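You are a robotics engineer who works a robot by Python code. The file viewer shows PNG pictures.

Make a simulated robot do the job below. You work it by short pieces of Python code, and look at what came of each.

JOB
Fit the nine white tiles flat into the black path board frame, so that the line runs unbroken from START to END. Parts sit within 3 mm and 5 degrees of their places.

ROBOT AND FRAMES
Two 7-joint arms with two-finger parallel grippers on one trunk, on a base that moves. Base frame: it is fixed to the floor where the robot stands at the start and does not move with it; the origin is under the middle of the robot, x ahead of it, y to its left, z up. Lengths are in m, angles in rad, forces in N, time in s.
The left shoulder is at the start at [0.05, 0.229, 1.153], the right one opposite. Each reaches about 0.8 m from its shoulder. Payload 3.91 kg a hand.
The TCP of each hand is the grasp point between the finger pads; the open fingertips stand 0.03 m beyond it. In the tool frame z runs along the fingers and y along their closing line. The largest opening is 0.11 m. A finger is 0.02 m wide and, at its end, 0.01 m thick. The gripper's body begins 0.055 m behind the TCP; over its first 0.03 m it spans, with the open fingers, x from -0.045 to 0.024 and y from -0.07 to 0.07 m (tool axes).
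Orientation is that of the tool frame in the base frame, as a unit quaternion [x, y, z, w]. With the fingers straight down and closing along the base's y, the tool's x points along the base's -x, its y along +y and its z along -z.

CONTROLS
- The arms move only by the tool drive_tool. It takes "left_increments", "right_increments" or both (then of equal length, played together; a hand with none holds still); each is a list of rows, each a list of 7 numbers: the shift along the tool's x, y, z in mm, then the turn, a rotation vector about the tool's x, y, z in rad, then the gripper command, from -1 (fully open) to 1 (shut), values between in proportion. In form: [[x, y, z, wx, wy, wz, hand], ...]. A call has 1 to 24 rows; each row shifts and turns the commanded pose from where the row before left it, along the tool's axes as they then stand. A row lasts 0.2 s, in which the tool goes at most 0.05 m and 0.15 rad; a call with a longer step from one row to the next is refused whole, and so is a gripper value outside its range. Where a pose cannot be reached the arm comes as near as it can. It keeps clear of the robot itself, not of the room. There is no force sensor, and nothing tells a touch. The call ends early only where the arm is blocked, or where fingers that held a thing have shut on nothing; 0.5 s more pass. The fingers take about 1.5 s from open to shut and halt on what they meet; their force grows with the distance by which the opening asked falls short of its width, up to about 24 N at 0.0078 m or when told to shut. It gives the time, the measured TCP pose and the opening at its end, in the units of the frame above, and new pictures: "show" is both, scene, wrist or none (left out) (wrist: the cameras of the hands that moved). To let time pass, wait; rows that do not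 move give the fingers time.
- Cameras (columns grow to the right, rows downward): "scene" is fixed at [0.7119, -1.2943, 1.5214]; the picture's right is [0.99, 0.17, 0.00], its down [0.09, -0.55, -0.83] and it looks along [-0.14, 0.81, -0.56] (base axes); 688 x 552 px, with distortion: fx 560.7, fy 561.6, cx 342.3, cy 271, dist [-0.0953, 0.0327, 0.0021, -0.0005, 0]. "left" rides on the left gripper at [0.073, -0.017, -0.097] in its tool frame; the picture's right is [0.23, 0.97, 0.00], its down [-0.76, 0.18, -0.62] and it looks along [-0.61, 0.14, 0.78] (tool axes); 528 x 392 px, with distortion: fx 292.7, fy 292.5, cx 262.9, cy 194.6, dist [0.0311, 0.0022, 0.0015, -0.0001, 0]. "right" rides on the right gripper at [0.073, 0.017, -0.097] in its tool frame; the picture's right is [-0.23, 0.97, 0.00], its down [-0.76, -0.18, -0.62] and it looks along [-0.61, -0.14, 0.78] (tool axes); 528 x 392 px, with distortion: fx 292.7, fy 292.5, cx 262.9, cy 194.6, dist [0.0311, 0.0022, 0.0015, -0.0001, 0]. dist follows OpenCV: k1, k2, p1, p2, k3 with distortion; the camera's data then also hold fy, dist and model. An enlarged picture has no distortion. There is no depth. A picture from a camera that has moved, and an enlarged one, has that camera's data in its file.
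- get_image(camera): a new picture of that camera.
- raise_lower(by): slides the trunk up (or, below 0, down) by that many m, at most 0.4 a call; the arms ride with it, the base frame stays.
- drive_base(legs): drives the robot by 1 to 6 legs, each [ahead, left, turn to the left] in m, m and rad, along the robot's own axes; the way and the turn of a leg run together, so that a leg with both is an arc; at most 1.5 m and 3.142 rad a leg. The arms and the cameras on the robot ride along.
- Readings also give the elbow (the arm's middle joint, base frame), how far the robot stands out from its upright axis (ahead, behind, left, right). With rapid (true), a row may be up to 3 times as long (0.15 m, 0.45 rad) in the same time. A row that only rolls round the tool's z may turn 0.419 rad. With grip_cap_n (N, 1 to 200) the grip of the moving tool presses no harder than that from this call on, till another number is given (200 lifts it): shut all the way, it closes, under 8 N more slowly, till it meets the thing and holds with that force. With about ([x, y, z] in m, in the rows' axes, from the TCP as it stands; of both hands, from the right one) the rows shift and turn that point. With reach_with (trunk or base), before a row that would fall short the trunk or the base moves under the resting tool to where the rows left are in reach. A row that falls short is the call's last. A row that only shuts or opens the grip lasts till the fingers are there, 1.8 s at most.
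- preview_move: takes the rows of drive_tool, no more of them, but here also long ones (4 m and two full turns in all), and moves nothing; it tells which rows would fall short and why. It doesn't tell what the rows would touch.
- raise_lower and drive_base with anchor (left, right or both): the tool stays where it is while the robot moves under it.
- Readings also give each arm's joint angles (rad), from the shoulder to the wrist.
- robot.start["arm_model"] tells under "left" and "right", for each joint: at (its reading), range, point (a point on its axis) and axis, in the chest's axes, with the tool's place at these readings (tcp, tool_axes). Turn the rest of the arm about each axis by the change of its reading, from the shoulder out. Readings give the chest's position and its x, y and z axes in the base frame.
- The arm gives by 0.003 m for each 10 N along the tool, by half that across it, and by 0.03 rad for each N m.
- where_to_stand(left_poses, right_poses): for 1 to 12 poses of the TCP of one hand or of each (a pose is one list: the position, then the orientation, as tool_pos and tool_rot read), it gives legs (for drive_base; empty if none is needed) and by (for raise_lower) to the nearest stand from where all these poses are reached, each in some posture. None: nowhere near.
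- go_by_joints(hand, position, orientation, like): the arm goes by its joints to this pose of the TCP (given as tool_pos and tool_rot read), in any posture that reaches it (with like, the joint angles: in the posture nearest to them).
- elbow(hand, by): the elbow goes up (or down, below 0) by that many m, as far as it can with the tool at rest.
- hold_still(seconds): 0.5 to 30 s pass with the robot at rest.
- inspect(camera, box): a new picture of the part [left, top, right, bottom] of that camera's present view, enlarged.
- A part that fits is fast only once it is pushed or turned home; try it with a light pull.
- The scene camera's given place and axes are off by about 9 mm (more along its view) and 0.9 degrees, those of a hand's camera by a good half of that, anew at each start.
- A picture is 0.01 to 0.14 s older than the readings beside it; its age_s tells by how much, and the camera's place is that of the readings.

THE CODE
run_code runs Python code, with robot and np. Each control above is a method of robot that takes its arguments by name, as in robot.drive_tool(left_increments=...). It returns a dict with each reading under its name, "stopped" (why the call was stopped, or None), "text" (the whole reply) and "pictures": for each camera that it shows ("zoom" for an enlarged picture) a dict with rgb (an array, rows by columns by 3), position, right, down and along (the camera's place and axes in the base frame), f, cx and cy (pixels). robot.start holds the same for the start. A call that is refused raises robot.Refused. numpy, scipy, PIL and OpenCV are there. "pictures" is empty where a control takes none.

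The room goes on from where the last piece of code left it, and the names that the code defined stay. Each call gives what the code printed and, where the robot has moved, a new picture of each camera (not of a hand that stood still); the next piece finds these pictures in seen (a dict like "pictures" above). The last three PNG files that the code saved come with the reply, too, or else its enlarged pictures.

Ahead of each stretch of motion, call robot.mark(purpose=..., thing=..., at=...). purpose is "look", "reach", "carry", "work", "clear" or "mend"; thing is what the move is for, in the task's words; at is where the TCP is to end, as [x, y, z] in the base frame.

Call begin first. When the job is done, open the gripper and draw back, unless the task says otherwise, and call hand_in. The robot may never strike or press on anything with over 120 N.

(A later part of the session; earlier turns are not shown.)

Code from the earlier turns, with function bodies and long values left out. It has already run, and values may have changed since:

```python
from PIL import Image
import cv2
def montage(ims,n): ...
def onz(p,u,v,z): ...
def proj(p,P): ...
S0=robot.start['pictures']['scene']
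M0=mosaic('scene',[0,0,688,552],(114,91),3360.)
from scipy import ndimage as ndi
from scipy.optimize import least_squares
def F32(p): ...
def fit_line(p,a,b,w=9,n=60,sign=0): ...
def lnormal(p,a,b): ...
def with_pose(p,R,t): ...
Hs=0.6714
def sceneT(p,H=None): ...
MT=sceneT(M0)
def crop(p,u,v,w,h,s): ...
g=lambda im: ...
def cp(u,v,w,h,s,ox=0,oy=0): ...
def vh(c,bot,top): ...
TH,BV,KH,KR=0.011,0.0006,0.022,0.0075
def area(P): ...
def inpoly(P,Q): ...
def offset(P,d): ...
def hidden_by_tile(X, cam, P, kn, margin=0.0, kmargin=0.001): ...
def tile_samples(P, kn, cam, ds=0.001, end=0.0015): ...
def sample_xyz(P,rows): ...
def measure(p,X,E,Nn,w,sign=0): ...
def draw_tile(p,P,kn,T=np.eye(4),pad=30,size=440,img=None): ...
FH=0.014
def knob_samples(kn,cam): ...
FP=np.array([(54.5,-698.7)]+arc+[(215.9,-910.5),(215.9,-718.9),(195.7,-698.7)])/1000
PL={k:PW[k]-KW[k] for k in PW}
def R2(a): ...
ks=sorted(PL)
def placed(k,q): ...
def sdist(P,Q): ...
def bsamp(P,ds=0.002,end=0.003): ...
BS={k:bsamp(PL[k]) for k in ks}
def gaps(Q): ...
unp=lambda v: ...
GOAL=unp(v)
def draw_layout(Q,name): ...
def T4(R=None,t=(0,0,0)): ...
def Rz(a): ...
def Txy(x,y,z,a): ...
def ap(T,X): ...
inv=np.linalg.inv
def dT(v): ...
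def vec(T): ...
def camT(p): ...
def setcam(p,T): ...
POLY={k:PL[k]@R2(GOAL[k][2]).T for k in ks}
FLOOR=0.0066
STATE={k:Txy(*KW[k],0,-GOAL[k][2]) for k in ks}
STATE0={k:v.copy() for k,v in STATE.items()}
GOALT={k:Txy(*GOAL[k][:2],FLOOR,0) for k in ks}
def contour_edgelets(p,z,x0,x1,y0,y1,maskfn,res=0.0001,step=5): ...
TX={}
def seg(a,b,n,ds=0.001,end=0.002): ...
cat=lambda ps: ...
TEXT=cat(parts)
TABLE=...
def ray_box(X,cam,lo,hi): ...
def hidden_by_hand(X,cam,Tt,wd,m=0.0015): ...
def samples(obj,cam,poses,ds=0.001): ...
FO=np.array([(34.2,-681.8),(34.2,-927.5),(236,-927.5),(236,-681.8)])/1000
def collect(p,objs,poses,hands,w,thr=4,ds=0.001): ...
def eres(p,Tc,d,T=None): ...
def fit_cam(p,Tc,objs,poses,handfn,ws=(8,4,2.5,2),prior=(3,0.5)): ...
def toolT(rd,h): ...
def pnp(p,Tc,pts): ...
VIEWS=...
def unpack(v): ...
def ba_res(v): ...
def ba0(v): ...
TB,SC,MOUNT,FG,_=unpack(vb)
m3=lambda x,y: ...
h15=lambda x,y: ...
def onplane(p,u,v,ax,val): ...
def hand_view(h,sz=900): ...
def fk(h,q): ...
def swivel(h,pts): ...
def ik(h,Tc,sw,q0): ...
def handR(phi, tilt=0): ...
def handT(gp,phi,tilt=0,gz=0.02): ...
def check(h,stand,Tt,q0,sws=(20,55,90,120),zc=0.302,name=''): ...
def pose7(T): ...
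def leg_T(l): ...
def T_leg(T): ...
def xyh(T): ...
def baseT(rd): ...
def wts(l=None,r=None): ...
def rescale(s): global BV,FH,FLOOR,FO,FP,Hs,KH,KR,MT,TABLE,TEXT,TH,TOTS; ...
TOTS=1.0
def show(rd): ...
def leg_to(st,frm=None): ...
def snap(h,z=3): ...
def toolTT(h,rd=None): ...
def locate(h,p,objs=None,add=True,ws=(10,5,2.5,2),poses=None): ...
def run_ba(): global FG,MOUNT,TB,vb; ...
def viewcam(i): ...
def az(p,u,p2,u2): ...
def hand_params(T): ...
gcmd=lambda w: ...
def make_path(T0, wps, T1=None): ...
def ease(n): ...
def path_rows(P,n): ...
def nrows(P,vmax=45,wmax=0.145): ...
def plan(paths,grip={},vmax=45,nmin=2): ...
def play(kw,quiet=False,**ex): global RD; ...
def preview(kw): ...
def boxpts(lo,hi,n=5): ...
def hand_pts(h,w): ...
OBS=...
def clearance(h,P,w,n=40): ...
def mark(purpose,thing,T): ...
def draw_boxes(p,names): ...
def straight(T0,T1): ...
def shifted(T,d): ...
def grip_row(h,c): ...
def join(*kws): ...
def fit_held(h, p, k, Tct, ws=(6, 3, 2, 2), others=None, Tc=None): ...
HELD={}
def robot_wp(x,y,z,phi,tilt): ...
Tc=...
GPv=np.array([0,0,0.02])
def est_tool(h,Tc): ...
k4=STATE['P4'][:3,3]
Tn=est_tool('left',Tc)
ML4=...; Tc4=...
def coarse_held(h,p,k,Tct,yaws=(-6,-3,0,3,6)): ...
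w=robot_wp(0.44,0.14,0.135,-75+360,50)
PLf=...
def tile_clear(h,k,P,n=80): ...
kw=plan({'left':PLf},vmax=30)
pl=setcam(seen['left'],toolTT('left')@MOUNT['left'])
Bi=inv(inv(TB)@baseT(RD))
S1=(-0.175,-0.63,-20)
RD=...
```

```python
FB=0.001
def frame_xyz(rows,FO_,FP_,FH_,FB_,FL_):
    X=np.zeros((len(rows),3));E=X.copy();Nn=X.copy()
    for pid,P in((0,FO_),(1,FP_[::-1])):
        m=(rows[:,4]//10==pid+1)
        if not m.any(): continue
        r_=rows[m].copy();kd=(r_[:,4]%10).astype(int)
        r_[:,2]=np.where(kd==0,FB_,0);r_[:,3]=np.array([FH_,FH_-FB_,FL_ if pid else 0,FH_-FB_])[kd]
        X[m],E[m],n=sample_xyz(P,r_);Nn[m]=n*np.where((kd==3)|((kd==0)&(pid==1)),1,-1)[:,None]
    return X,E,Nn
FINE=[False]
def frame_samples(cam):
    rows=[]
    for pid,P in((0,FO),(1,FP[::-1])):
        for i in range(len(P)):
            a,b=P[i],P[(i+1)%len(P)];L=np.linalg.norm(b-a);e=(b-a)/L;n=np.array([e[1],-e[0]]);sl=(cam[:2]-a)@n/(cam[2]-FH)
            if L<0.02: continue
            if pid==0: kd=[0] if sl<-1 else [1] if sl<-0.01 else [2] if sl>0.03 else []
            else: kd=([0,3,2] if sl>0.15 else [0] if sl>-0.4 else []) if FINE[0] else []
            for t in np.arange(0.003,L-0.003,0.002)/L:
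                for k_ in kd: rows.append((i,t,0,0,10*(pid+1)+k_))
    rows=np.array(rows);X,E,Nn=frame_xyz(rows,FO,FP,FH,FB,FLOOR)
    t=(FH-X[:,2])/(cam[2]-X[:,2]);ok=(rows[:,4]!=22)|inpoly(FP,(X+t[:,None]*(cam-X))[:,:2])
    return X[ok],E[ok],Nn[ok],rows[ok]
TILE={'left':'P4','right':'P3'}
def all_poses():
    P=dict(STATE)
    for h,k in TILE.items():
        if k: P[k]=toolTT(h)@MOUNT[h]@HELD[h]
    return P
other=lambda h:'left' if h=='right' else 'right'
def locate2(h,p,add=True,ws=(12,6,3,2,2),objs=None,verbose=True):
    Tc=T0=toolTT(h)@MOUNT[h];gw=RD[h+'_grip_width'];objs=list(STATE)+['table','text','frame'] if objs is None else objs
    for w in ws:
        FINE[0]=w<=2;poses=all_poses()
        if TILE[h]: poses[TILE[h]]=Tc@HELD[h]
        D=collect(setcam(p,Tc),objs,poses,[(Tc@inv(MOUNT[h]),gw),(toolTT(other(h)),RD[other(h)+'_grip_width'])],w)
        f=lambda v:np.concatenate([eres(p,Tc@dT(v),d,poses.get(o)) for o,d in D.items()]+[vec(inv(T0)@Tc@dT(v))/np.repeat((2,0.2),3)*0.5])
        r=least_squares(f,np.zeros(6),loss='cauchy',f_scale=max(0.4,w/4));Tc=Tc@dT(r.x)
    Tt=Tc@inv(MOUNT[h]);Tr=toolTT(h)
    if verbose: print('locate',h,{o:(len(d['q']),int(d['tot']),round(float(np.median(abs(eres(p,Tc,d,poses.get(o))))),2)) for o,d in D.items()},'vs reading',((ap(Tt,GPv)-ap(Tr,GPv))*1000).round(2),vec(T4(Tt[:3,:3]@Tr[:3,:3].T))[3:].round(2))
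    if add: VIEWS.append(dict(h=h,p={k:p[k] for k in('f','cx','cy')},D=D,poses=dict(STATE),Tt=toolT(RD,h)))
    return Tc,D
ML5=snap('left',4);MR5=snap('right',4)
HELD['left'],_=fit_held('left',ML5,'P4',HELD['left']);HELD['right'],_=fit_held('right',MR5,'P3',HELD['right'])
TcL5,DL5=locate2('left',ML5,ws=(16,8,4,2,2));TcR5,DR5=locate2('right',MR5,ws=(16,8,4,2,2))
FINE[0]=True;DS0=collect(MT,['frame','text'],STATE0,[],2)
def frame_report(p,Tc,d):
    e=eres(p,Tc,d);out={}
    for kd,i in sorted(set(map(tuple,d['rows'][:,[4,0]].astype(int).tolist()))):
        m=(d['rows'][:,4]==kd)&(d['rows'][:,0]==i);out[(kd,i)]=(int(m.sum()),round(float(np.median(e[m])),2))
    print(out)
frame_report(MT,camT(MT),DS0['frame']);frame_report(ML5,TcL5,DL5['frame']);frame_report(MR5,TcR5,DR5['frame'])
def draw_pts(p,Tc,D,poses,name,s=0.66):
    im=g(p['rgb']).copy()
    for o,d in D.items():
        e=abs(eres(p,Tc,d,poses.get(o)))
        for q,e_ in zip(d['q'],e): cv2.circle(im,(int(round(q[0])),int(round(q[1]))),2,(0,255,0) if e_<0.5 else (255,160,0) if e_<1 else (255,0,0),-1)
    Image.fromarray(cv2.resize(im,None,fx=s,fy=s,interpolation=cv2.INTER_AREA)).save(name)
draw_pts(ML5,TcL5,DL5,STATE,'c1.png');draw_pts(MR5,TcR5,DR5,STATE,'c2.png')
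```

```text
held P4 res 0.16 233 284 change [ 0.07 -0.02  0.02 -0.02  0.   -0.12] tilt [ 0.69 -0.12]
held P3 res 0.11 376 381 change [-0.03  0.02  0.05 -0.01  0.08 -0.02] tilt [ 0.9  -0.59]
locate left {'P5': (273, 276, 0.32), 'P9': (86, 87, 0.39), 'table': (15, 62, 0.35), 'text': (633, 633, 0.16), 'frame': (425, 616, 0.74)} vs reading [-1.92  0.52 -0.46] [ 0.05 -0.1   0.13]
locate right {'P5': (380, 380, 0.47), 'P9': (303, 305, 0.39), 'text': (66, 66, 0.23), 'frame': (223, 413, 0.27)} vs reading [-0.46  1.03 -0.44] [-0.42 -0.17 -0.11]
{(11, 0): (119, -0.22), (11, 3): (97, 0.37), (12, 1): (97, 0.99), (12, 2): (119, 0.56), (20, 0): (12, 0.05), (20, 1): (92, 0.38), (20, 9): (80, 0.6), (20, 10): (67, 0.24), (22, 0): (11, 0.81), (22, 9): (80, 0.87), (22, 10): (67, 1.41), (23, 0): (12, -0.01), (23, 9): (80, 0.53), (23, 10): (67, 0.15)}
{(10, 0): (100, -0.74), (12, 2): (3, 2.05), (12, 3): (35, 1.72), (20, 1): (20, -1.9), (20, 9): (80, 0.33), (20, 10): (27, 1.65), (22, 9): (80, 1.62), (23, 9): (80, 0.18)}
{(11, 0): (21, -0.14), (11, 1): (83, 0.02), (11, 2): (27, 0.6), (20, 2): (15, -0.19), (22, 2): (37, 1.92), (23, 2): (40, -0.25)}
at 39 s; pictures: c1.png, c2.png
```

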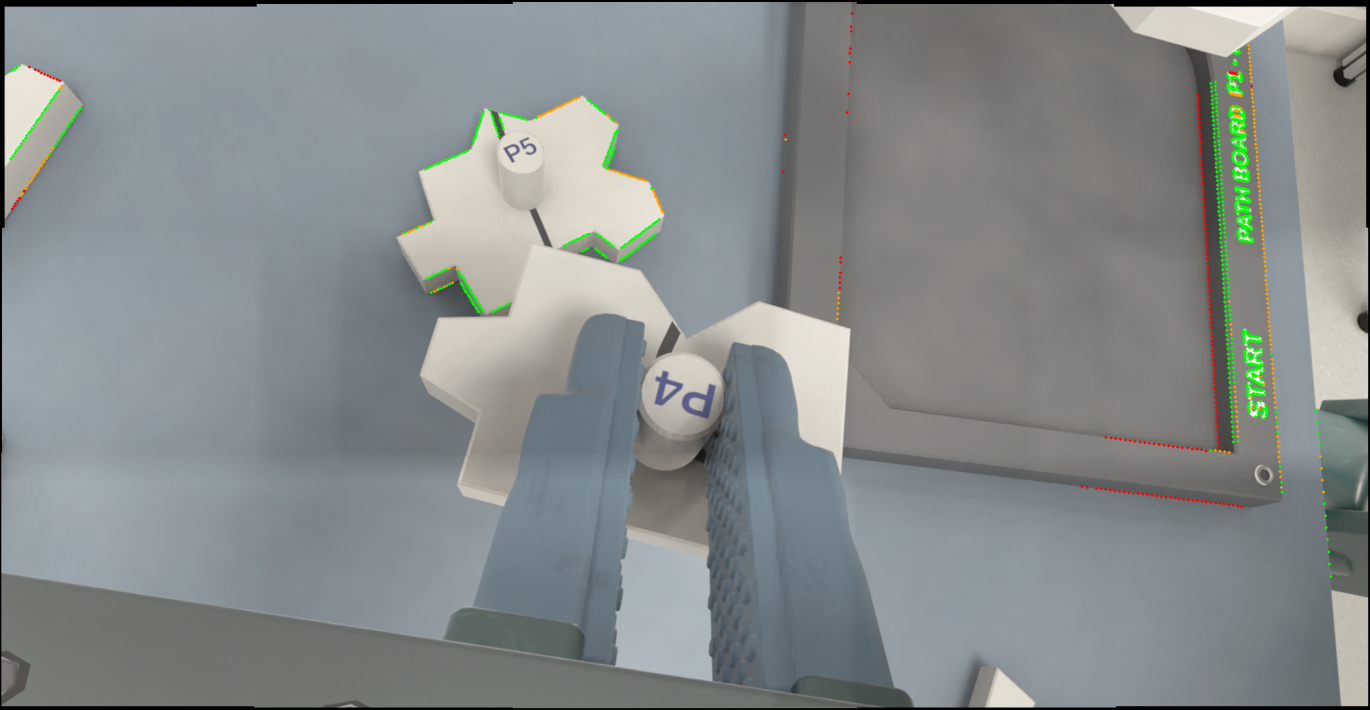

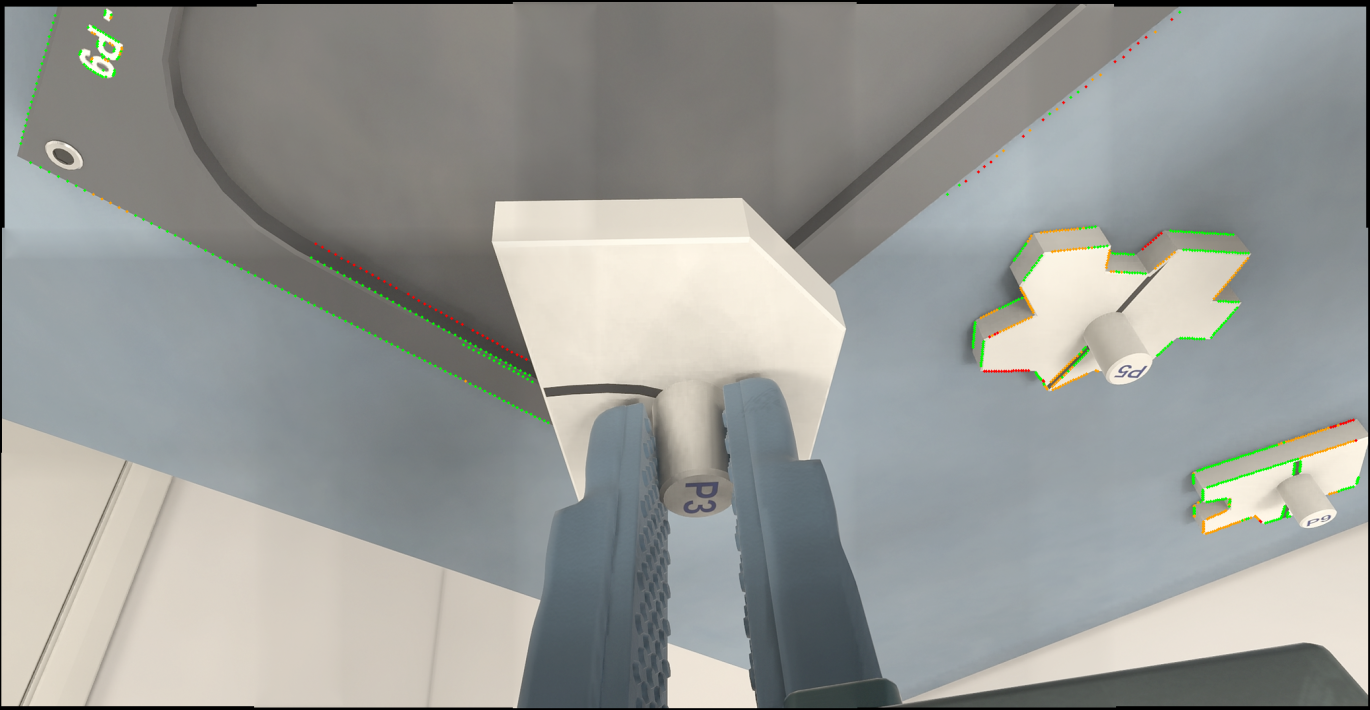

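```python
def mkframe(v):
    v=v/1000;a0,a1,b0,b1,i0,i1,j0,j1,ch=v[:9];R_=0.0452*TOTS
    FO_=np.array([(a0,b0),(a0,b1),(a1,b1),(a1,b0)])
    FP_=np.array([(i0,j0)]+[(i0+R_-R_*np.cos(t),j1+R_-R_*np.sin(t)) for t in np.linspace(0,np.pi/2,7)]+[(i1,j1),(i1,j0-ch),(i1-ch,j0)])
    return FO_,FP_,v[9],v[10],v[11]
fv=np.r_[FO[0,0],FO[2,0],FO[0,1],FO[1,1],FP[0,0],FP[8,0],FP[0,1],FP[8,1],FP[8,0]-FP[10,0],FH,FB,FLOOR]*1000;fv0=fv.copy()
def text_at(z):
    c=MT['position'];X=TEXT[0];return c+(X-c)*((z-c[2])/(X[:,2]-c[2]))[:,None]
cams=[TcL5,TcR5];pics=[ML5,MR5];hs=['left','right'];tz=TEXT[0][0,2]*1000
for it,w in enumerate((3.5,3,2.5,2)):
    FINE[0]=True;Ds=[]
    for p,Tc,h in zip(pics,cams,hs):
        poses=all_poses();poses[TILE[h]]=Tc@HELD[h]
        Ds.append(collect(setcam(p,Tc),list(STATE)+['text','frame'],poses,[(Tc@inv(MOUNT[h]),0.014)],w))
    DS0=collect(MT,['frame'],STATE0,[],min(w,2.5))
    def res(v):
        F=mkframe(v[:12]);out=[]
        def fr(p,Tc,d): return eres(p,Tc,{**d,'X':frame_xyz(d['rows'],*F)[0]})
        out.append(fr(MT,camT(MT),DS0['frame']))
        for i,(p,D) in enumerate(zip(pics,Ds)):
            Tc=cams[i]@dT(v[13+6*i:19+6*i])
            for o,d in D.items():
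                if o=='frame': out.append(fr(p,Tc,d))
                elif o=='text':
                    c=MT['position'];X=d['X'];out.append(0.6*eres(p,Tc,{**d,'X':c+(X-c)*((v[12]/1000-c[2])/(X[:,2]-c[2]))[:,None]}))
                else: out.append(eres(p,Tc,d,STATE[o]))
        return np.concatenate(out)
    r=least_squares(res,np.r_[fv,tz,np.zeros(12)],loss='soft_l1',f_scale=0.3)
    fv=r.x[:12];tz=r.x[12];FO,FP,FH,FB,FLOOR=mkframe(fv);TEXT=(text_at(tz/1000),)+TEXT[1:];cams=[c@dT(r.x[13+6*i:19+6*i]) for i,c in enumerate(cams)]
    print((fv-fv0).round(2),fv[9:],tz,np.median(abs(r.fun)))
F=mkframe(fv)
for p,Tc,D in zip([MT]+pics,[camT(MT)]+cams,[DS0]+Ds):
    D['frame']['X']=frame_xyz(D['frame']['rows'],*F)[0];frame_report(p,Tc,D['frame']);print({o:round(float(np.median(abs(eres(p,Tc,d,STATE.get(o))))),2) for o,d in D.items()})
    for o,d in D.items():
        if o in STATE: e=eres(p,Tc,d,STATE[o]);print(o,[(j,round(float(np.mean(e[d['rows'][:,4]==j])),2)) for j in range(4) if (d['rows'][:,4]==j).any()])
Image.fromarray(g(montage([crop(ML5,1880,690,300,220,2),crop(MR5,1560,120,300,220,2),crop(MR5,700,520,300,220,2),crop(MR5,1150,380,300,220,2)],2))).save('c1.png')
```

```text
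[-0.49  0.16  1.04 -0.2  -0.71 -0.31  0.8  -0.08  0.08 -0.87  0.03 -1.51] [12.9948  1.0269  5.0306] 13.397339471577881 0.1327207347009472
[-0.54  0.09  1.1  -0.19 -0.75 -0.33  0.85 -0.07  0.09 -0.94  0.03 -1.57] [12.9246  1.03    4.9657] 13.337767027042588 0.13804942571530826
[-0.54  0.07  1.1  -0.19 -0.75 -0.32  0.86 -0.07  0.1  -0.95  0.03 -1.58] [12.9152  1.0297  4.9571] 13.334206643057989 0.13643548098534497
[-0.55  0.1   1.11 -0.19 -0.76 -0.3   0.86 -0.07  0.13 -0.96  0.03 -1.59] [12.9111  1.0312  4.9483] 13.32656468709624 0.12786925441039543
{(11, 0): (120, 0.12), (11, 3): (98, -0.2), (12, 1): (98, 0.12), (12, 2): (120, 0.21), (20, 0): (12, -0.02), (20, 1): (93, -0.01), (20, 9): (80, -0.03), (20, 10): (68, 0.11), (22, 0): (11, 0.02), (22, 9): (80, 0.13), (22, 10): (68, -0.09), (23, 0): (12, 0.07), (23, 9): (80, 0.06), (23, 10): (68, 0.19)}
{'frame': 0.11}
{(10, 0): (100, -0.03), (12, 2): (2, 0.54), (12, 3): (81, 0.17), (20, 1): (11, -0.49), (20, 9): (80, -0.0), (20, 10): (63, -0.36), (22, 9): (80, -0.06), (23, 9): (80, 0.04)}
{'P5': 0.11, 'P9': 0.27, 'text': 0.22, 'frame': 0.09}
P5 [(0, -0.0), (1, -0.07), (2, -0.11), (3, -0.4)]
P9 [(0, 0.07), (1, 0.3), (2, -0.23)]
{(11, 0): (22, -0.13), (11, 1): (83, -0.22), (11, 2): (27, -1.89), (20, 1): (16, 0.28), (20, 2): (15, 0.03), (22, 1): (44, -0.08), (22, 2): (39, 0.07), (23, 1): (45, 0.05), (23, 2): (40, 0.04)}
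{'P5': 0.14, 'P9': 0.17, 'text': 0.76, 'frame': 0.17}
P5 [(0, -0.15), (1, 0.09), (2, -0.13), (3, -0.1)]
P9 [(0, -0.1), (1, 0.0), (2, -0.17), (3, -0.02)]
at 39 s; pictures: c1.png
```

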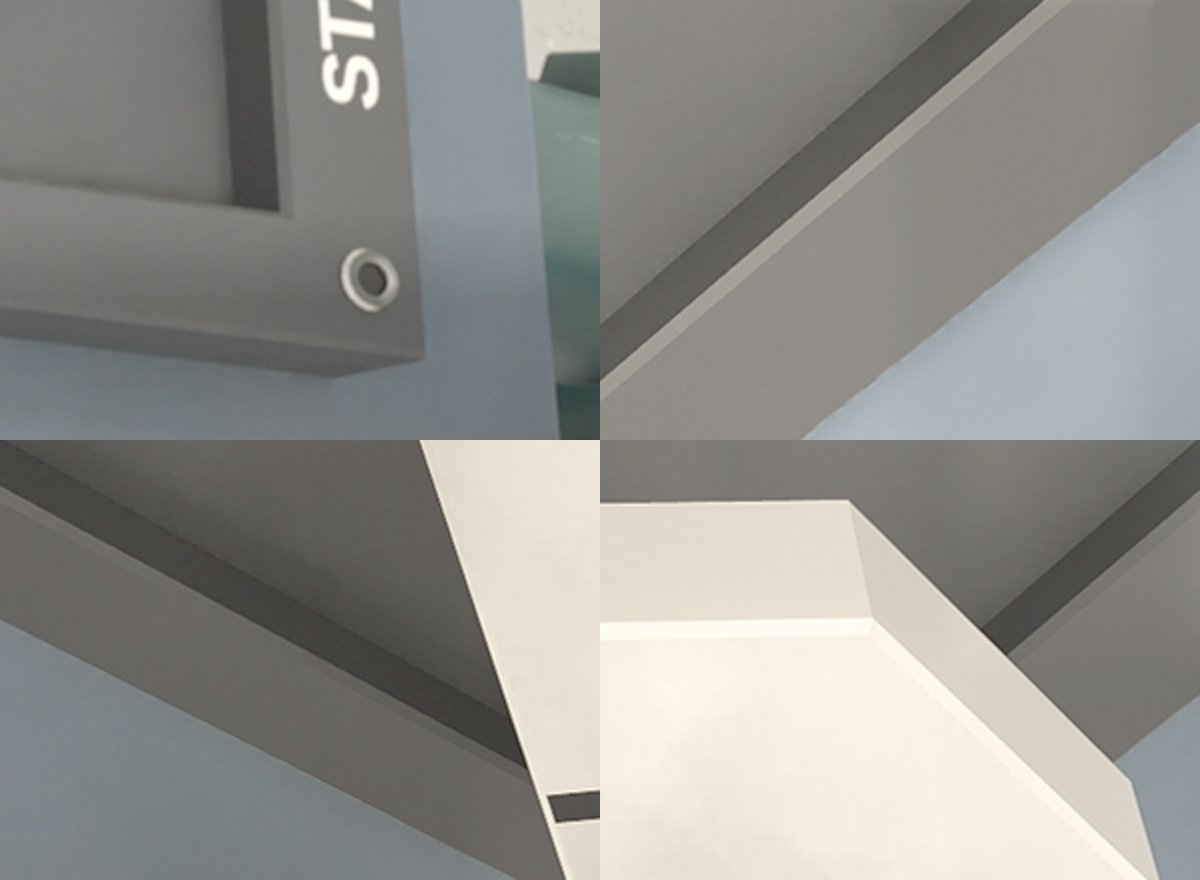

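```python
def profile(p,ax,rng,along,z=0.0135):
    s=np.arange(rng[0],rng[1],0.00005);t=np.linspace(*along,80);S,T_=np.meshgrid(s,t)
    X=np.stack([S.ravel(),T_.ravel()][::1 if ax==0 else -1]+[np.full(S.size,z)],1);u=proj(p,X).astype(np.float32)
    im=cv2.remap(F32(p),u[:,0].reshape(S.shape),u[:,1].reshape(S.shape),cv2.INTER_LINEAR).mean(0)
    gr=ndi.gaussian_filter1d(im,3,axis=0,order=1);m=np.linalg.norm(gr,axis=1)/np.sqrt(3)
    from scipy.signal import find_peaks
    pk=find_peaks(m,height=0.25,prominence=0.2)[0];c=p['position']
    print('  slope %.3f'%((c[ax]-s.mean())/(c[2]-z)),[(round(s[i]*1000+0.025*(m[i-1]-m[i+1])/(m[i-1]-2*m[i]+m[i+1]),2).item(),round(float(gr[i].mean()),1)) for i in pk])
L5=setcam(ML5,cams[0]);R5=setcam(MR5,cams[1])
print('scene near');profile(MT,0,(0.028,0.066),(-0.772,-0.748))
print('scene far');profile(MT,0,(0.205,0.245),(-0.84,-0.75))
print('scene left');profile(MT,1,(-0.706,-0.670),(0.08,0.17))
print('scene right');profile(MT,1,(-0.932,-0.895),(0.11,0.2))
print('L near');profile(L5,0,(0.028,0.07),(-0.772,-0.748))
print('L far');profile(L5,0,(0.205,0.245),(-0.80,-0.75))
print('L left');profile(L5,1,(-0.706,-0.665),(0.08,0.17))
print('R far');profile(R5,0,(0.2,0.245),(-0.80,-0.77))
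print('R right');profile(R5,1,(-0.93,-0.885),(0.11,0.15))
print('R near');profile(R5,0,(0.028,0.04),(-0.89,-0.875))
```

```text
scene near
  slope 0.640 [(34.34, -2.8), (34.9, 0.9), (51.92, 0.4), (52.57, -4.8), (53.23, 0.4), (54.22, -3.4), (54.86, 0.3), (58.57, 2.6), (59.96, 0.7), (64.32, 0.3)]
scene far
  slope 0.367 [(214.22, -3.6), (214.82, 4.6), (232.05, 0.4), (232.63, -6.3), (233.22, 0.4), (234.0, -1.7), (238.57, 0.5), (241.01, 0.9)]
scene left
  slope -0.891 [(-702.0, -1.0), (-698.78, -2.0), (-693.44, -0.4), (-692.7, 3.7), (-691.58, -0.4), (-690.78, 3.8), (-690.01, -0.4), (-675.86, 2.2)]
scene right
  slope -0.545 [(-928.45, -0.4), (-926.18, -4.4), (-919.38, 3.2), (-918.36, -0.3), (-917.82, 5.5), (-917.27, -0.3), (-903.03, -3.9), (-902.54, 3.1)]
L near
  slope 1.032 [(35.03, -1.7), (52.79, -1.2), (54.86, -2.3), (61.6, 1.1), (62.96, 0.5)]
L far
  slope 0.318 [(214.14, 0.8), (232.57, -1.0), (233.85, -0.6), (239.3, 0.6)]
L left
  slope 0.361 [(-691.96, -0.4), (-690.18, 1.8), (-674.06, -1.5), (-670.26, 2.0)]
R far
  slope -0.737 [(207.97, -2.4), (212.55, 4.6), (214.27, 0.7), (232.14, 3.6)]
R right
  slope 0.881 [(-917.46, -2.9), (-902.62, 0.4), (-900.73, -3.3), (-895.07, 0.7)]
R near
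  slope 0.191 [(33.67, -3.1), (34.5, 0.7), (39.6, 3.3)]
at 39 s; pictures: none, as the robot has not moved
```

```python
fv=np.array([33.92,233.75,-675.22,-919.0,53.77,213.94,-692.06,-902.18,fv0[8]+0.1,13.8,1.0,5.9]);FO,FP,FH,FB,FLOOR=mkframe(fv);TEXT=(text_at(0.0139),)+TEXT[1:]
def frame_samples(cam):
    rows=[]
    for pid,P in((0,FO),(1,FP[::-1])):
        for i in range(len(P)):
            a,b=P[i],P[(i+1)%len(P)];L=np.linalg.norm(b-a);e=(b-a)/L;n=np.array([e[1],-e[0]]);sl=(cam[:2]-a)@n/(cam[2]-FH)
            if L<0.02: continue
            if pid==0: kd=[0] if sl<-1 else [1] if sl<-0.01 else [2] if sl>0.1 else []
            else: kd=([3,2] if FINE[0] else [3]) if sl>0.15 else []
            for t in np.arange(0.003,L-0.003,0.0015)/L:
                for k_ in kd: rows.append((i,t,0,0,10*(pid+1)+k_))
    rows=np.array(rows);X,E,Nn=frame_xyz(rows,FO,FP,FH,FB,FLOOR)
    t=(FH-X[:,2])/(cam[2]-X[:,2]);ok=(rows[:,4]!=22)|inpoly(FP,(X+t[:,None]*(cam-X))[:,:2])
    return X[ok],E[ok],Nn[ok],rows[ok]
del VIEWS[-2:]
VIEWS[1]['D']['text']['X']=(lambda X,c:c+(X-c)*((0.0139-c[2])/(X[:,2]-c[2]))[:,None])(VIEWS[1]['D']['text']['X'],MT['position'])
TcL5,DL5=locate2('left',ML5,ws=(16,8,4,2,2));TcR5,DR5=locate2('right',MR5,ws=(16,8,4,2,2))
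FINE[0]=True;DS0=collect(MT,['frame','text'],STATE0,[],2)
frame_report(MT,camT(MT),DS0['frame']);frame_report(ML5,TcL5,DL5['frame']);frame_report(MR5,TcR5,DR5['frame'])
```

```text
locate left {'P5': (273, 276, 0.28), 'P9': (86, 86, 0.4), 'table': (15, 62, 0.25), 'text': (633, 633, 0.16), 'frame': (429, 541, 0.24)} vs reading [-1.92  0.5  -0.42] [ 0.06 -0.1   0.11]
locate right {'P5': (380, 380, 0.52), 'P9': (302, 304, 0.4), 'text': (65, 65, 0.2), 'frame': (278, 435, 0.32)} vs reading [-0.46  1.24 -0.47] [-0.51 -0.19 -0.12]
{(11, 0): (159, 0.05), (11, 3): (130, -0.09), (12, 1): (130, 0.36), (12, 2): (157, 0.75), (22, 0): (15, 0.24), (22, 9): (107, 0.31), (22, 10): (90, 0.19), (23, 0): (15, -0.12), (23, 9): (107, -0.07), (23, 10): (90, -0.04)}
{(10, 0): (133, -0.23), (12, 2): (1, 1.29), (12, 3): (81, 1.41), (22, 9): (107, 0.19), (23, 9): (107, -0.16)}
{(11, 0): (29, 0.26), (11, 1): (110, 0.05), (11, 2): (31, -0.17), (22, 1): (1, 2.15), (22, 2): (52, 0.45), (23, 1): (1, -2.26), (23, 2): (54, -0.41)}
at 39 s; pictures: none, as the robot has not moved
```

```python
cS=MT['position']
def lift(X,dz): return cS+(X-cS)*(1-dz/1000/Hs)
V0=VIEWS[1];sets=[(V0['p'],viewcam(1),V0['D'],V0['poses']),(ML5,TcL5,DL5,STATE),(MR5,TcR5,DR5,STATE)]
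for use in ([0],[1],[2],[0,1,2]):
    def res(v):
        out=[]
        for j,i in enumerate(use):
            p,Tc,D,ps=sets[i];Tc=Tc@dT(v[2+6*j:8+6*j])
            for o,d in D.items():
                if o in ps: out.append(eres(p,Tc,{**d,'X':lift(ap(ps[o],d['X']),v[0])}))
                elif o=='text': out.append(0.6*eres(p,Tc,{**d,'X':lift(d['X'],v[1])}))
                elif o=='frame': out.append(eres(p,Tc,d)[d['rows'][:,4]!=12])
        return np.r_[np.concatenate(out),0.1*v[1]]
    r=least_squares(res,np.zeros(2+6*len(use)),loss='soft_l1',f_scale=0.3);print(use,r.x[:2],np.median(abs(r.fun)),np.sqrt(np.diag(inv(r.jac.T@r.jac)))[:2]*0.2)
# thickness of the lifted tiles
for h,p,k in(('right',MR5,'P3'),('left',ML5,'P4')):
    T,d=fit_held(h,p,k,HELD[h]);e=eres(p,np.eye(4),d,T);print([(j,int((d['rows'][:,4]==j).sum()),round(float(np.median(e[d['rows'][:,4]==j])),2)) for j in range(4) if (d['rows'][:,4]==j).any()])
```

```text
[0] [0.6382 0.0006] 0.07461696244896797 [1.9983 2.    ]
[1] [0.962  0.3971] 0.10140409414147633 [0.0265 0.0197]
[2] [0.6156 0.1326] 0.14952363771607147 [0.0146 0.0103]
[0, 1, 2] [0.6839 0.1717] 0.10107469301380732 [0.0116 0.0088]
held P3 res 0.11 376 381 change [-0.  0.  0. -0. -0. -0.] tilt [ 0.9  -0.59]
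[(0, 131, 0.07), (1, 105, 0.11), (2, 105, -0.2), (3, 35, -0.57)]
held P4 res 0.16 233 284 change [-0.  0.  0. -0. -0.  0.] tilt [ 0.69 -0.12]
[(0, 189, 0.01), (1, 17, 0.05), (2, 20, 0.09), (3, 7, -0.15)]
at 39 s; pictures: none, as the robot has not moved
```

```python
dz=0.7;s_=1-dz/1000/Hs
def liftT(T): T=T.copy();T[:3,3]=lift(T[:3,3],dz);return T
for k in ks:
    POLY[k]=POLY[k]*s_;TX[k]=(TX[k][0]*s_,)+TX[k][1:];STATE0[k]=liftT(STATE0[k])
    if k in STATE: STATE[k]=liftT(STATE[k])
TEXT=(lift(TEXT[0],0.17),)+TEXT[1:]
for V in VIEWS:
    V['poses']={k:liftT(T) for k,T in V['poses'].items()};V['D'].pop('table',None)
    for o,d in V['D'].items():
        if o in ks: d['X']=d['X']*s_
        if o=='text': d['X']=lift(d['X'],0.17)
        if o=='frame':
            m=d['rows'][:,4]!=12
            for a in('X','q','n','rows'): d[a]=d[a][m]
_fs=frame_samples
def frame_samples(cam):
    S=_fs(cam);m=S[3][:,4]!=12;return tuple(a[m] for a in S)
def rescale(s):
    global FP,FO,TH,BV,KH,KR,FH,FLOOR,Hs,MT,TEXT,TABLE,TOTS
    def sT(T): T=T.copy();T[:3,3]*=s;return T
    FP=FP*s;FO=FO*s;TH*=s;BV*=s;KH*=s;KR*=s;FH*=s;FLOOR*=s;Hs*=s;MT=sceneT(M0);TOTS*=s
    TEXT=(TEXT[0]*s,)+TEXT[1:];TABLE=(TABLE[0]*s,)+TABLE[1:]
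    for k in ks: POLY[k]=POLY[k]*s;TX[k]=(TX[k][0]*s,)+TX[k][1:]
    for Dd in(STATE,STATE0,GOALT,HELD):
        for k in Dd: Dd[k]=sT(Dd[k])
    for V in VIEWS:
        V['poses']={k:sT(T) for k,T in V['poses'].items()}
        for d in V['D'].values(): d['X']=d['X']*s
run_ba()
def P2d(k,T): return ap(T,np.c_[POLY[k],np.full(len(POLY[k]),0.003)])[:,:2]
def solve_layout():
    global PL,BS,GOAL
    PL=POLY;BS={k:bsamp(POLY[k]) for k in ks}
    v=np.r_[np.concatenate([xyh(GOALT[k])*[1000,1000,1] for k in ks]),0.5]
    r=least_squares(lambda v:np.concatenate(list(gaps(unp(v)).values()))-v[-1],v,loss='soft_l1',f_scale=0.05);v=r.x
    GOAL=unp(v);print('gap',v[-1],np.median(abs(r.fun)))
    for k,gp in gaps(GOAL).items():
        GOALT[k]=Txy(*GOAL[k][:2],FLOOR,GOAL[k][2]);print(k,(xyh(GOALT[k])*[1000,1000,1]).round(2),np.percentile(gp,[0,10,50,90,100]).round(2))
solve_layout()
T_hover=shifted(GOALT['P3'],(-0.0008,-0.0008,0.011))@inv(HELD['right'])@inv(MOUNT['right'])
Tn=est_tool('right',locate2('right',MR5,add=False)[0]);w=hand_params(T_hover);print(w,hand_params(Tn))
PRt=make_path(Tn,[w+[0,0,0.03,0,0],w],T_hover);kw=plan({'right':PRt});preview(kw)
from scipy.spatial.distance import cdist
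def hands_dist(h,P):
    o=other(h);Y=ap(toolTT(o),hand_pts(o,RD[o+'_grip_width']));X=hand_pts(h,0.03)
    if TILE[o]: Y=np.vstack([Y,ap(all_poses()[TILE[o]],np.c_[POLY[TILE[o]],np.zeros(len(POLY[TILE[o]]))])])
    return min(cdist(ap(P(u),X),Y).min() for u in np.linspace(0,1,15))
print(hands_dist('right',PRt))
```

```text
TB [465.14  39.88 849.63  -9.5 ] scale 0.9926 [0.25 0.27 0.36 0.03 0.45]
[[-4.9   3.55  4.11 -0.42 -0.54 -0.17]
 [ 8.2  -2.05 -0.79  0.29  0.48  0.53]] [-0.28  1.05  0.34]
[[ 0.78 -0.19  0.33 -0.11 -0.02 -0.01]
 [ 0.06 -0.1  -0.32  0.04 -0.02 -0.05]
 [-0.03  0.62 -0.23  0.01  0.01 -0.13]
 [ 0.01  0.12  0.22 -0.08  0.1   0.01]
 [ 0.65 -0.56  0.35  0.07  0.13  0.04]
 [-0.34  0.41 -0.09  0.03 -0.14  0.03]
 [ 0.24  0.35  0.01  0.02 -0.08  0.01]]
gap 0.47675829036077155 0.03206649905492598
P1 [  78.01 -726.07    0.01] [0.38 0.43 0.47 0.49 0.65]
P2 [ 133.76 -728.41    0.  ] [0.4  0.43 0.49 0.53 0.66]
P3 [ 186.59 -732.68    0.03] [0.41 0.46 0.5  0.55 0.65]
P4 [ 194.62 -800.5     0.02] [0.17 0.38 0.47 0.66 0.9 ]
P5 [ 139.82 -796.48    0.01] [0.27 0.39 0.47 0.57 1.51]
P6 [  82.27 -796.53   -0.  ] [0.21 0.4  0.45 0.5  1.1 ]
P7 [  87.87 -863.08   -0.04] [-0.03  0.42  0.47  0.51  0.57]
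P8 [ 138.42 -870.35   -0.04] [0.13 0.4  0.48 0.57 0.89]
P9 [ 192.06 -874.75   -0.04] [0.06 0.34 0.53 0.71 0.93]
locate right {'P5': (378, 380, 0.42), 'P9': (302, 304, 0.19), 'text': (65, 65, 0.14), 'frame': (437, 437, 0.19)} vs reading [0.22 0.56 0.12] [-0.06 -0.01 -0.05]
[  0.1849  -0.7321   0.044  104.53   -17.7614] [  0.1574  -0.8065   0.1285 145.6784 -16.8053]
11 rows: every row is in reach
0.02438678921698478
at 39 s; pictures: scene
```

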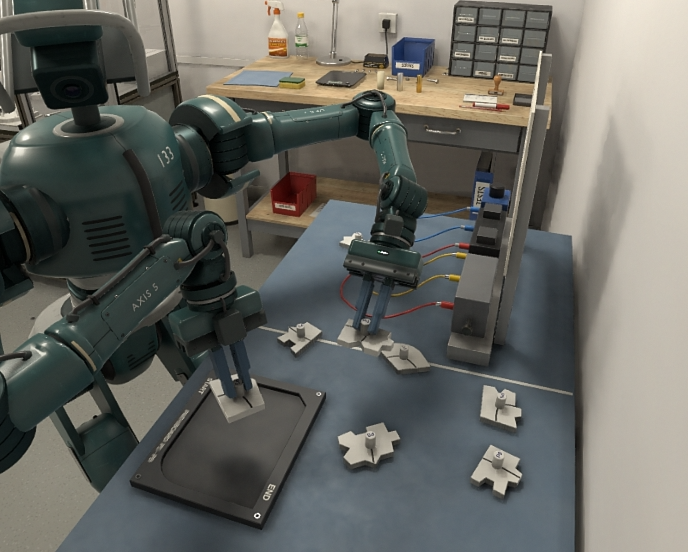

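```python
def scene_zoom(X,half=(57,45)):
    u,v=proj(sceneT(S0),X)[0];l=int(np.clip(u-half[0],0,688-2*half[0]));t=int(np.clip(v-half[1],0,552-2*half[1]))
    return sceneT(robot.inspect(camera='scene',box=[l,t,l+2*half[0],t+2*half[1]])['pictures']['zoom'])
_hbh=hidden_by_hand
def hidden_by_hand(X,cam,Tt,wd,m=0.0015):
    hid=_hbh(X,cam,Tt,wd,m) if np.linalg.norm(cam-Tt[:3,3])<0.16 else None
    if hid is not None: return hid
    Ti=inv(Tt);X=ap(Ti,X);c=ap(Ti,cam);h=wd/2
    hid=ray_box(X,c,(-.026,-.058,-.106),(.026,.058,-.053))|ray_box(X,c,(-.047,-.027,-.1),(0,.027,-.058))|ray_box(X,c,(-.036,-.036,-.23),(.036,.036,-.1))|ray_box(X,c,(.03,-.038,-.135),(.103,.038,-.093))
    for s in (1,-1):
        for th,z1,xw in ((.010,.03,.01),(.016,.008,.0105),(.02,-.04,.014)):
            y=sorted([s*(h-m),s*(h+th+m)]);hid|=ray_box(X,c,(-xw-m,y[0],-.06),(xw+m,y[1],z1+m))
    return hid
def whitish(p,d):
    u=np.round(d['q']-2.5*d['n']).astype(int);c=p['rgb'][u[:,1],u[:,0]].astype(int);m=(c[:,0]>=c[:,2]-2)&(c[:,0]>45)
    return {a:(b[m] if a!='tot' else b) for a,b in d.items()}
def off(k,T):
    G=GOALT[k];return np.r_[(ap(T,np.array([0,0,.003]))-ap(G,np.array([0,0,.003])))*1000,vec(T4(T[:3,:3]@G[:3,:3].T))[3:]]
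LAST={}
def measure_held(h,z=3,pics=True):
    k=TILE[h];p=snap(h,z);HELD[h],dh=fit_held(h,p,k,HELD[h],ws=(4,2.5,2))
    Tc,D=locate2(h,p,add=False,ws=(12,6,3,2,2));T=Tc@HELD[h];Tw=T.copy();T0=toolTT(h)@MOUNT[h]
    ps=scene_zoom(ap(T,np.array([0,0,.01])));Ts=camT(ps)
    for w in (4,2.5,2):
        poses=all_poses();poses[k]=T;hands=[(Tc@inv(MOUNT[h]),RD[h+'_grip_width']),(toolTT(other(h)),RD[other(h)+'_grip_width'])]
        ds=collect(ps,[k],poses,hands,w,ds=0.0007).get(k);ds=whitish(ps,ds) if ds else None
        def parts(v):
            C=Tc@dT(v[:6]);U=T@dT(v[6:])
            return [eres(p,C,d,STATE.get(o)) for o,d in D.items()]+[vec(inv(T0)@C)/np.repeat((1.5,0.15),3)*0.3,eres(p,C,dh,U),1.5*eres(ps,Ts,ds,U) if ds else np.zeros(1)]
        r=least_squares(lambda v:np.concatenate(parts(v)),np.zeros(12),loss='cauchy',f_scale=max(0.4,w/5));pr=parts(r.x);Tc=Tc@dT(r.x[:6]);T=T@dT(r.x[6:])
    HELD[h]=inv(Tc)@T
    print('scene n',len(pr[-1]),'res %.2f'%(np.median(abs(pr[-1]))/1.5),'wrist res %.2f'%np.median(abs(pr[-2])),'| wrist-only',off(k,Tw).round(2),'\n==>',k,'off (mm, deg)',off(k,T).round(2))
    LAST.update(p=p,Tc=Tc,T=T,ps=ps,D=D,dh=dh,ds=ds)
    if pics:
        Image.fromarray(np.hstack([draw_tile(setcam(p,Tc),POLY[k],np.zeros(2),T,pad=60,size=700),draw_tile(ps,POLY[k],np.zeros(2),T,pad=40,size=700)])).save('held.png')
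    return T,Tc@inv(MOUNT[h])
def tool_for(h,T): return T@inv(HELD[h])@inv(MOUNT[h])
T1=tool_for('right',shifted(GOALT['P3'],(-0.004,-0.004,0.004)));w=hand_params(T1)
PRt=make_path(Tn,[w+[0,0,0.03,0,0],w],T1)
PLf=make_path(toolTT('left'),[(0.33,-0.675,0.135,255,50)])
print(clearance('left',PLf,0.015),tile_clear('left','P4',PLf))
kw=plan({'right':PRt,'left':PLf})
if preview(kw):
    mark('carry','white tile P3',T1);play(kw);T,Tn=measure_held('right')
```

```text
{'panel': (60, 1.0)} {}
11 rows: every row is in reach
t 41.7 stopped None base [ -0.175  -0.628 -19.49 ] chest [-0.175 -0.624  0.305] out [0.545, 0.295, 0.535, 0.295]
  left gp [ 0.3298 -0.6753  0.1357] z [-0.195 -0.739 -0.644] w 0.0141 q [1.573, 0.951, -1.681, 1.698, -0.857, 0.888, -1.044] elbow [ 0.214 -0.264  0.302] sw 94
  right gp [ 0.1809 -0.7349  0.0368] z [ 0.077 -0.295 -0.952] w 0.0136 q [1.571, 0.054, -1.785, 1.766, 1.393, -1.641, 2.702] elbow [ 0.089 -0.958  0.3  ] sw 98
held P3 res 0.10 379 384 change [-0.03  0.14  0.14 -0.06  0.04  0.02] tilt [-0.14  0.01]
locate right {'P5': (229, 232, 0.14), 'text': (254, 254, 0.12), 'frame': (252, 301, 0.11)} vs reading [ 0.6  -1.92  0.05] [0.05 0.   0.02]
scene n 414 res 0.17 wrist res 0.13 | wrist-only [-4.19 -5.27  4.05  0.04 -0.14  0.11] 
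==> P3 off (mm, deg) [-4.28 -5.36  3.87  0.23 -0.18  0.05]
at 42 s; pictures: scene, right, left, held.png
```

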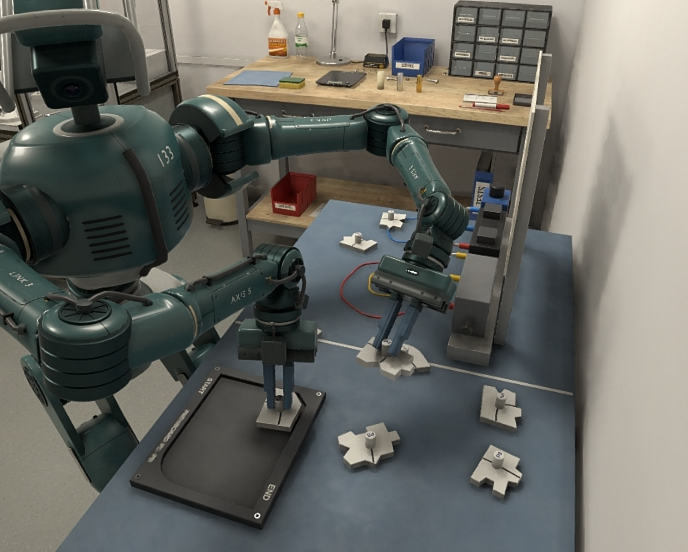

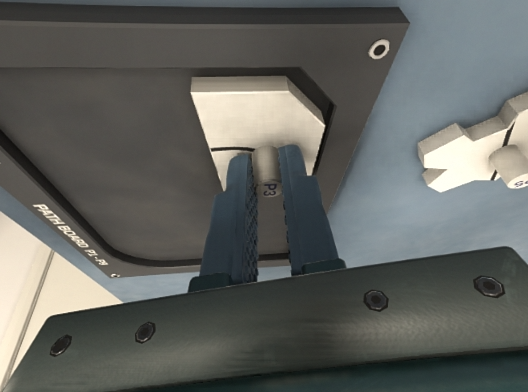

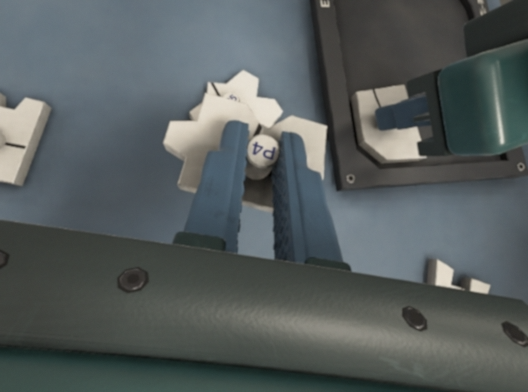

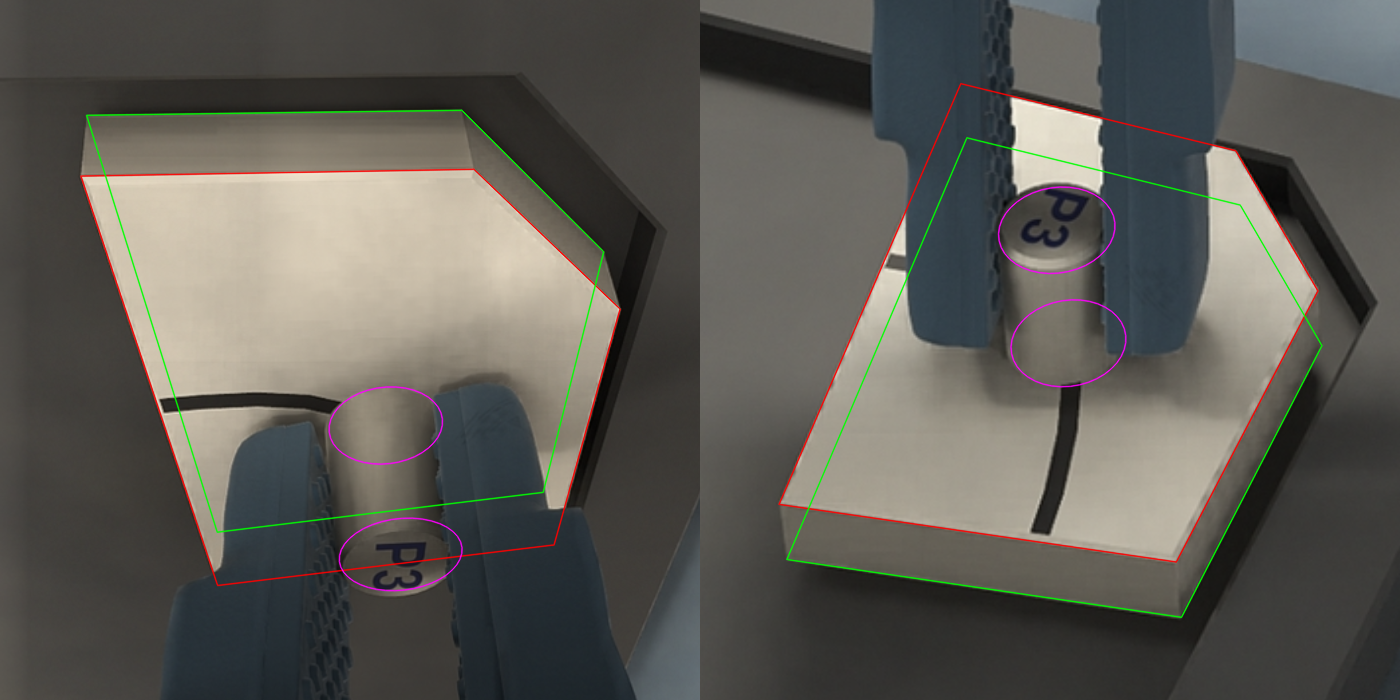

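```python
BIAS={k:np.array([{'P3':.25,'P4':.25,'P9':.25,'P2':.4,'P5':.4,'P8':.4}.get(k,.2),{'P3':.25,'P2':.25,'P1':.25,'P4':.4,'P5':.4,'P6':.4}.get(k,.2),0])/1000 for k in ks}
def move_tile(h,T0,Ts,nmin=3,vmax=45):
    kws=[];Ta=T0
    for Tb in Ts: kws.append(plan({h:straight(tool_for(h,Ta),tool_for(h,Tb))},nmin=nmin,vmax=vmax));Ta=Tb
    return join(*kws)
Tg=shifted(GOALT['P3'],BIAS['P3']+[0,0,0.0002])
mark('carry','white tile P3',tool_for('right',Tg));play(move_tile('right',T,[Tg]));T,Tn=measure_held('right')
```

```text
t 42.7 stopped None base [ -0.175  -0.628 -19.49 ] chest [-0.175 -0.624  0.305] out [0.545, 0.295, 0.535, 0.295]
  left gp [ 0.3298 -0.6751  0.1357] z [-0.195 -0.739 -0.644] w 0.0141 q [1.574, 0.951, -1.681, 1.698, -0.859, 0.888, -1.042] elbow [ 0.214 -0.264  0.302] sw 94
  right gp [ 0.1858 -0.73    0.0339] z [ 0.071 -0.298 -0.952] w 0.0136 q [1.562, 0.028, -1.784, 1.728, 1.398, -1.642, 2.688] elbow [ 0.091 -0.953  0.298] sw 98
held P3 res 0.05 274 279 change [ 0.03 -0.12  0.12 -0.37  0.09  0.11] tilt [0.31 0.39]
locate right {'P5': (233, 237, 0.15), 'text': (203, 203, 0.12), 'frame': (187, 233, 0.09)} vs reading [ 0.23 -0.81  0.01] [0.12 0.09 0.03]
scene n 353 res 0.27 wrist res 0.19 | wrist-only [ 0.17  0.47  1.06 -0.27  0.4   0.17] 
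==> P3 off (mm, deg) [0.06 0.44 0.9  0.02 0.34 0.1 ]
at 43 s; pictures: scene, right, held.png
```

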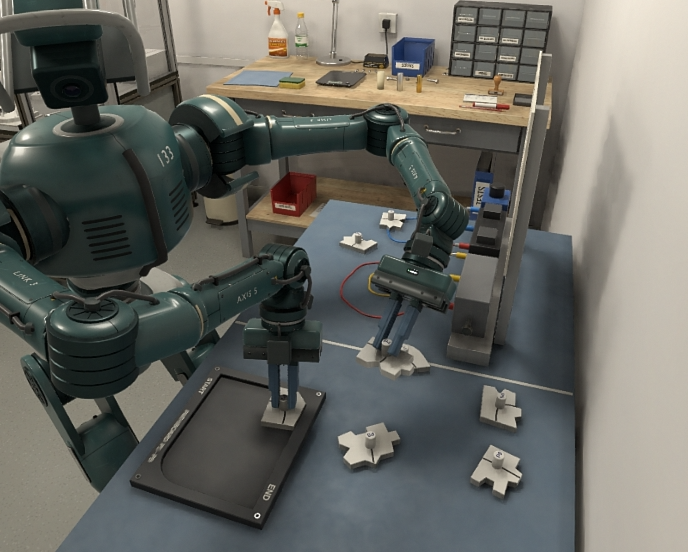

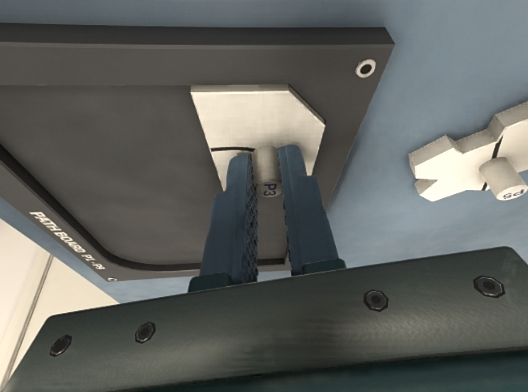

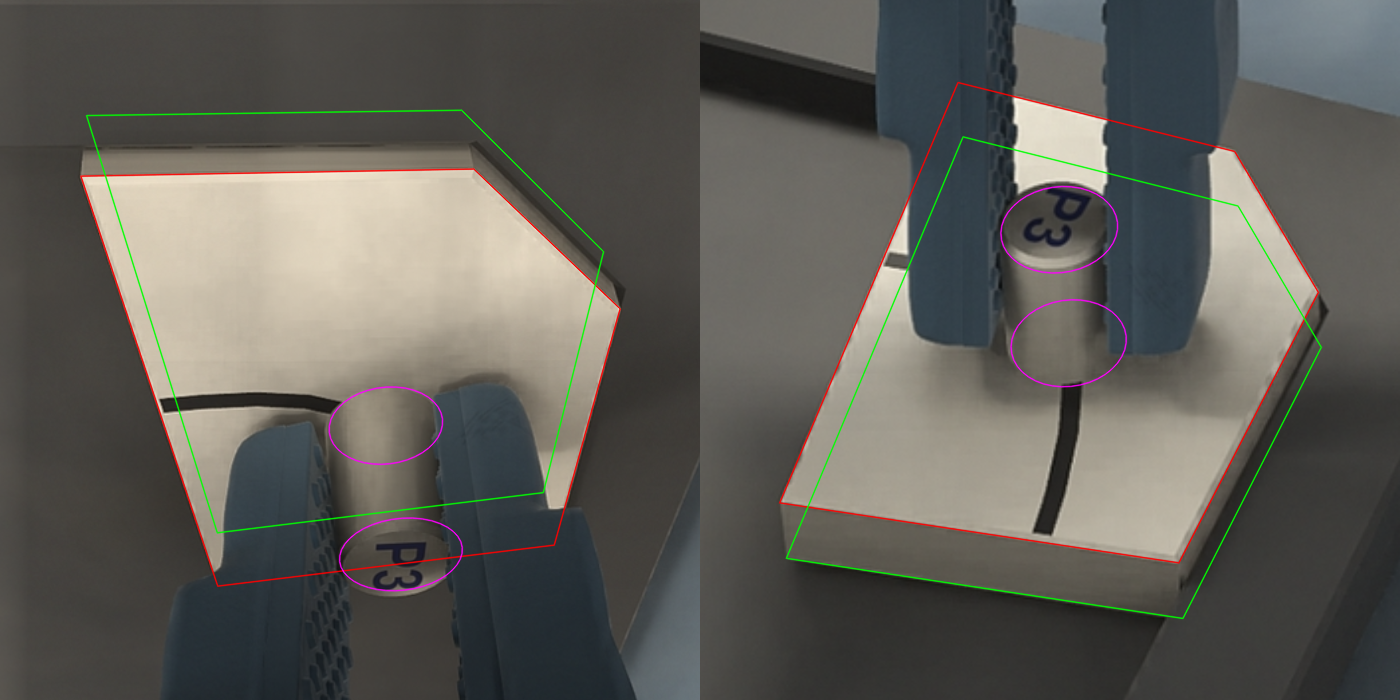

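```python
def scene_fit(k,T,z=None,ws=(4,2.5,2),verbose=True,ps=None):
    ps=scene_zoom(ap(T,np.array([0,0,.01]))) if ps is None else ps;Ts=camT(ps)
    x=xyh(T);T=Txy(x[0],x[1],T[2,3] if z is None else z,np.radians(x[2]))
    for w in ws:
        poses=all_poses();poses[k]=T
        d=collect(ps,[k],poses,[(toolTT(h),RD[h+'_grip_width']) for h in TILE],w,ds=0.0007).get(k)
        if d is None: print(k,'not seen');return None
        d=whitish(ps,d)
        if len(d['q'])<40: print(k,'hardly seen');return None
        r=least_squares(lambda v:np.r_[eres(ps,Ts,d,T@dT([v[0],v[1],0,0,0,v[2]])),0.1*v],np.zeros(3),loss='cauchy',f_scale=max(0.3,w/6));T=T@dT([r.x[0],r.x[1],0,0,0,r.x[2]])
    if verbose: print('scene',k,len(d['q']),d['tot'],'res %.2f'%np.median(abs(r.fun)),off(k,T).round(2))
    LAST['ps']=ps;LAST['sd']=d;LAST['sres']=np.median(abs(r.fun));return T
def release(h,T):
    k=TILE[h];STATE[k]=T.copy();TILE[h]=None;HELD.pop(h)
w=hand_params(Tn)
PRt=make_path(Tn,[w+[0,0,0.035,0,0],(0.08,-0.99,0.13,140,0)]);kw=join(grip_row('right',gcmd(0.034)),plan({'right':PRt},{'right':gcmd(0.034)}))
if preview(kw):
    mark('clear','white tile P3',PRt(1.));play(kw);release('right',T)
    for z in (0,0.0007): T3=scene_fit('P3',T,FLOOR+z)
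    ML6=snap('left',4);HELD['left'],_=fit_held('left',ML6,'P4',HELD['left'])
    Tc,D=locate2('left',ML6,objs=['P5','P6','P9','P2','text','frame'],add=False)
    ps=LAST['ps'];sd=LAST['sd'];U=T3
    for w_ in(4,2):
        poses=all_poses();poses['P3']=U;d=collect(setcam(ML6,Tc),['P3'],poses,[],w_)['P3']
        r=least_squares(lambda v:np.r_[eres(ps,camT(ps),sd,U@dT(v)),eres(ML6,Tc,d,U@dT(v))],np.zeros(6),loss='cauchy',f_scale=0.5);U=U@dT(r.x)
    print('two views',off('P3',U).round(2),np.median(abs(r.fun)))
    Image.fromarray(g(cv2.resize(ps['rgb'],None,fx=1.8,fy=1.8,interpolation=cv2.INTER_CUBIC))).save('c1.png')
```

```text
16 rows: every row is in reach
t 46.4 stopped None base [ -0.175  -0.628 -19.49 ] chest [-0.175 -0.624  0.304] out [0.544, 0.295, 0.535, 0.567]
  left gp [ 0.3298 -0.675   0.1357] z [-0.195 -0.739 -0.644] w 0.0141 q [1.574, 0.951, -1.679, 1.698, -0.857, 0.888, -1.042] elbow [ 0.215 -0.266  0.301] sw 94
  right gp [ 0.077  -0.9867  0.1309] z [ 0.006 -0.002 -1.   ] w 0.0339 q [1.669, 1.164, -1.546, 2.204, 1.665, -1.637, 1.407] elbow [-0.165 -1.163  0.318] sw 89
scene P3 463 464 res 0.31 [-0.35  0.88  0.    0.    0.    0.13]
scene P3 463 464 res 0.32 [-0.05  0.33  0.7   0.    0.    0.06]
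held P4 res 0.18 207 281 change [ 0.    0.06 -0.1   0.91 -0.55 -0.19] tilt [ 0.94 -1.37]
locate left {'P5': (144, 144, 0.15), 'P9': (190, 190, 0.17), 'P2': (24, 24, 0.24), 'text': (687, 687, 0.21), 'frame': (336, 336, 0.12)} vs reading [-0.53  0.82 -0.7 ] [ 0.11 -0.03  0.13]
two views [-0.06  0.35  0.85  0.27  0.09 -0.03] 0.2585066880291769
at 46 s; pictures: scene, right, c1.png
```

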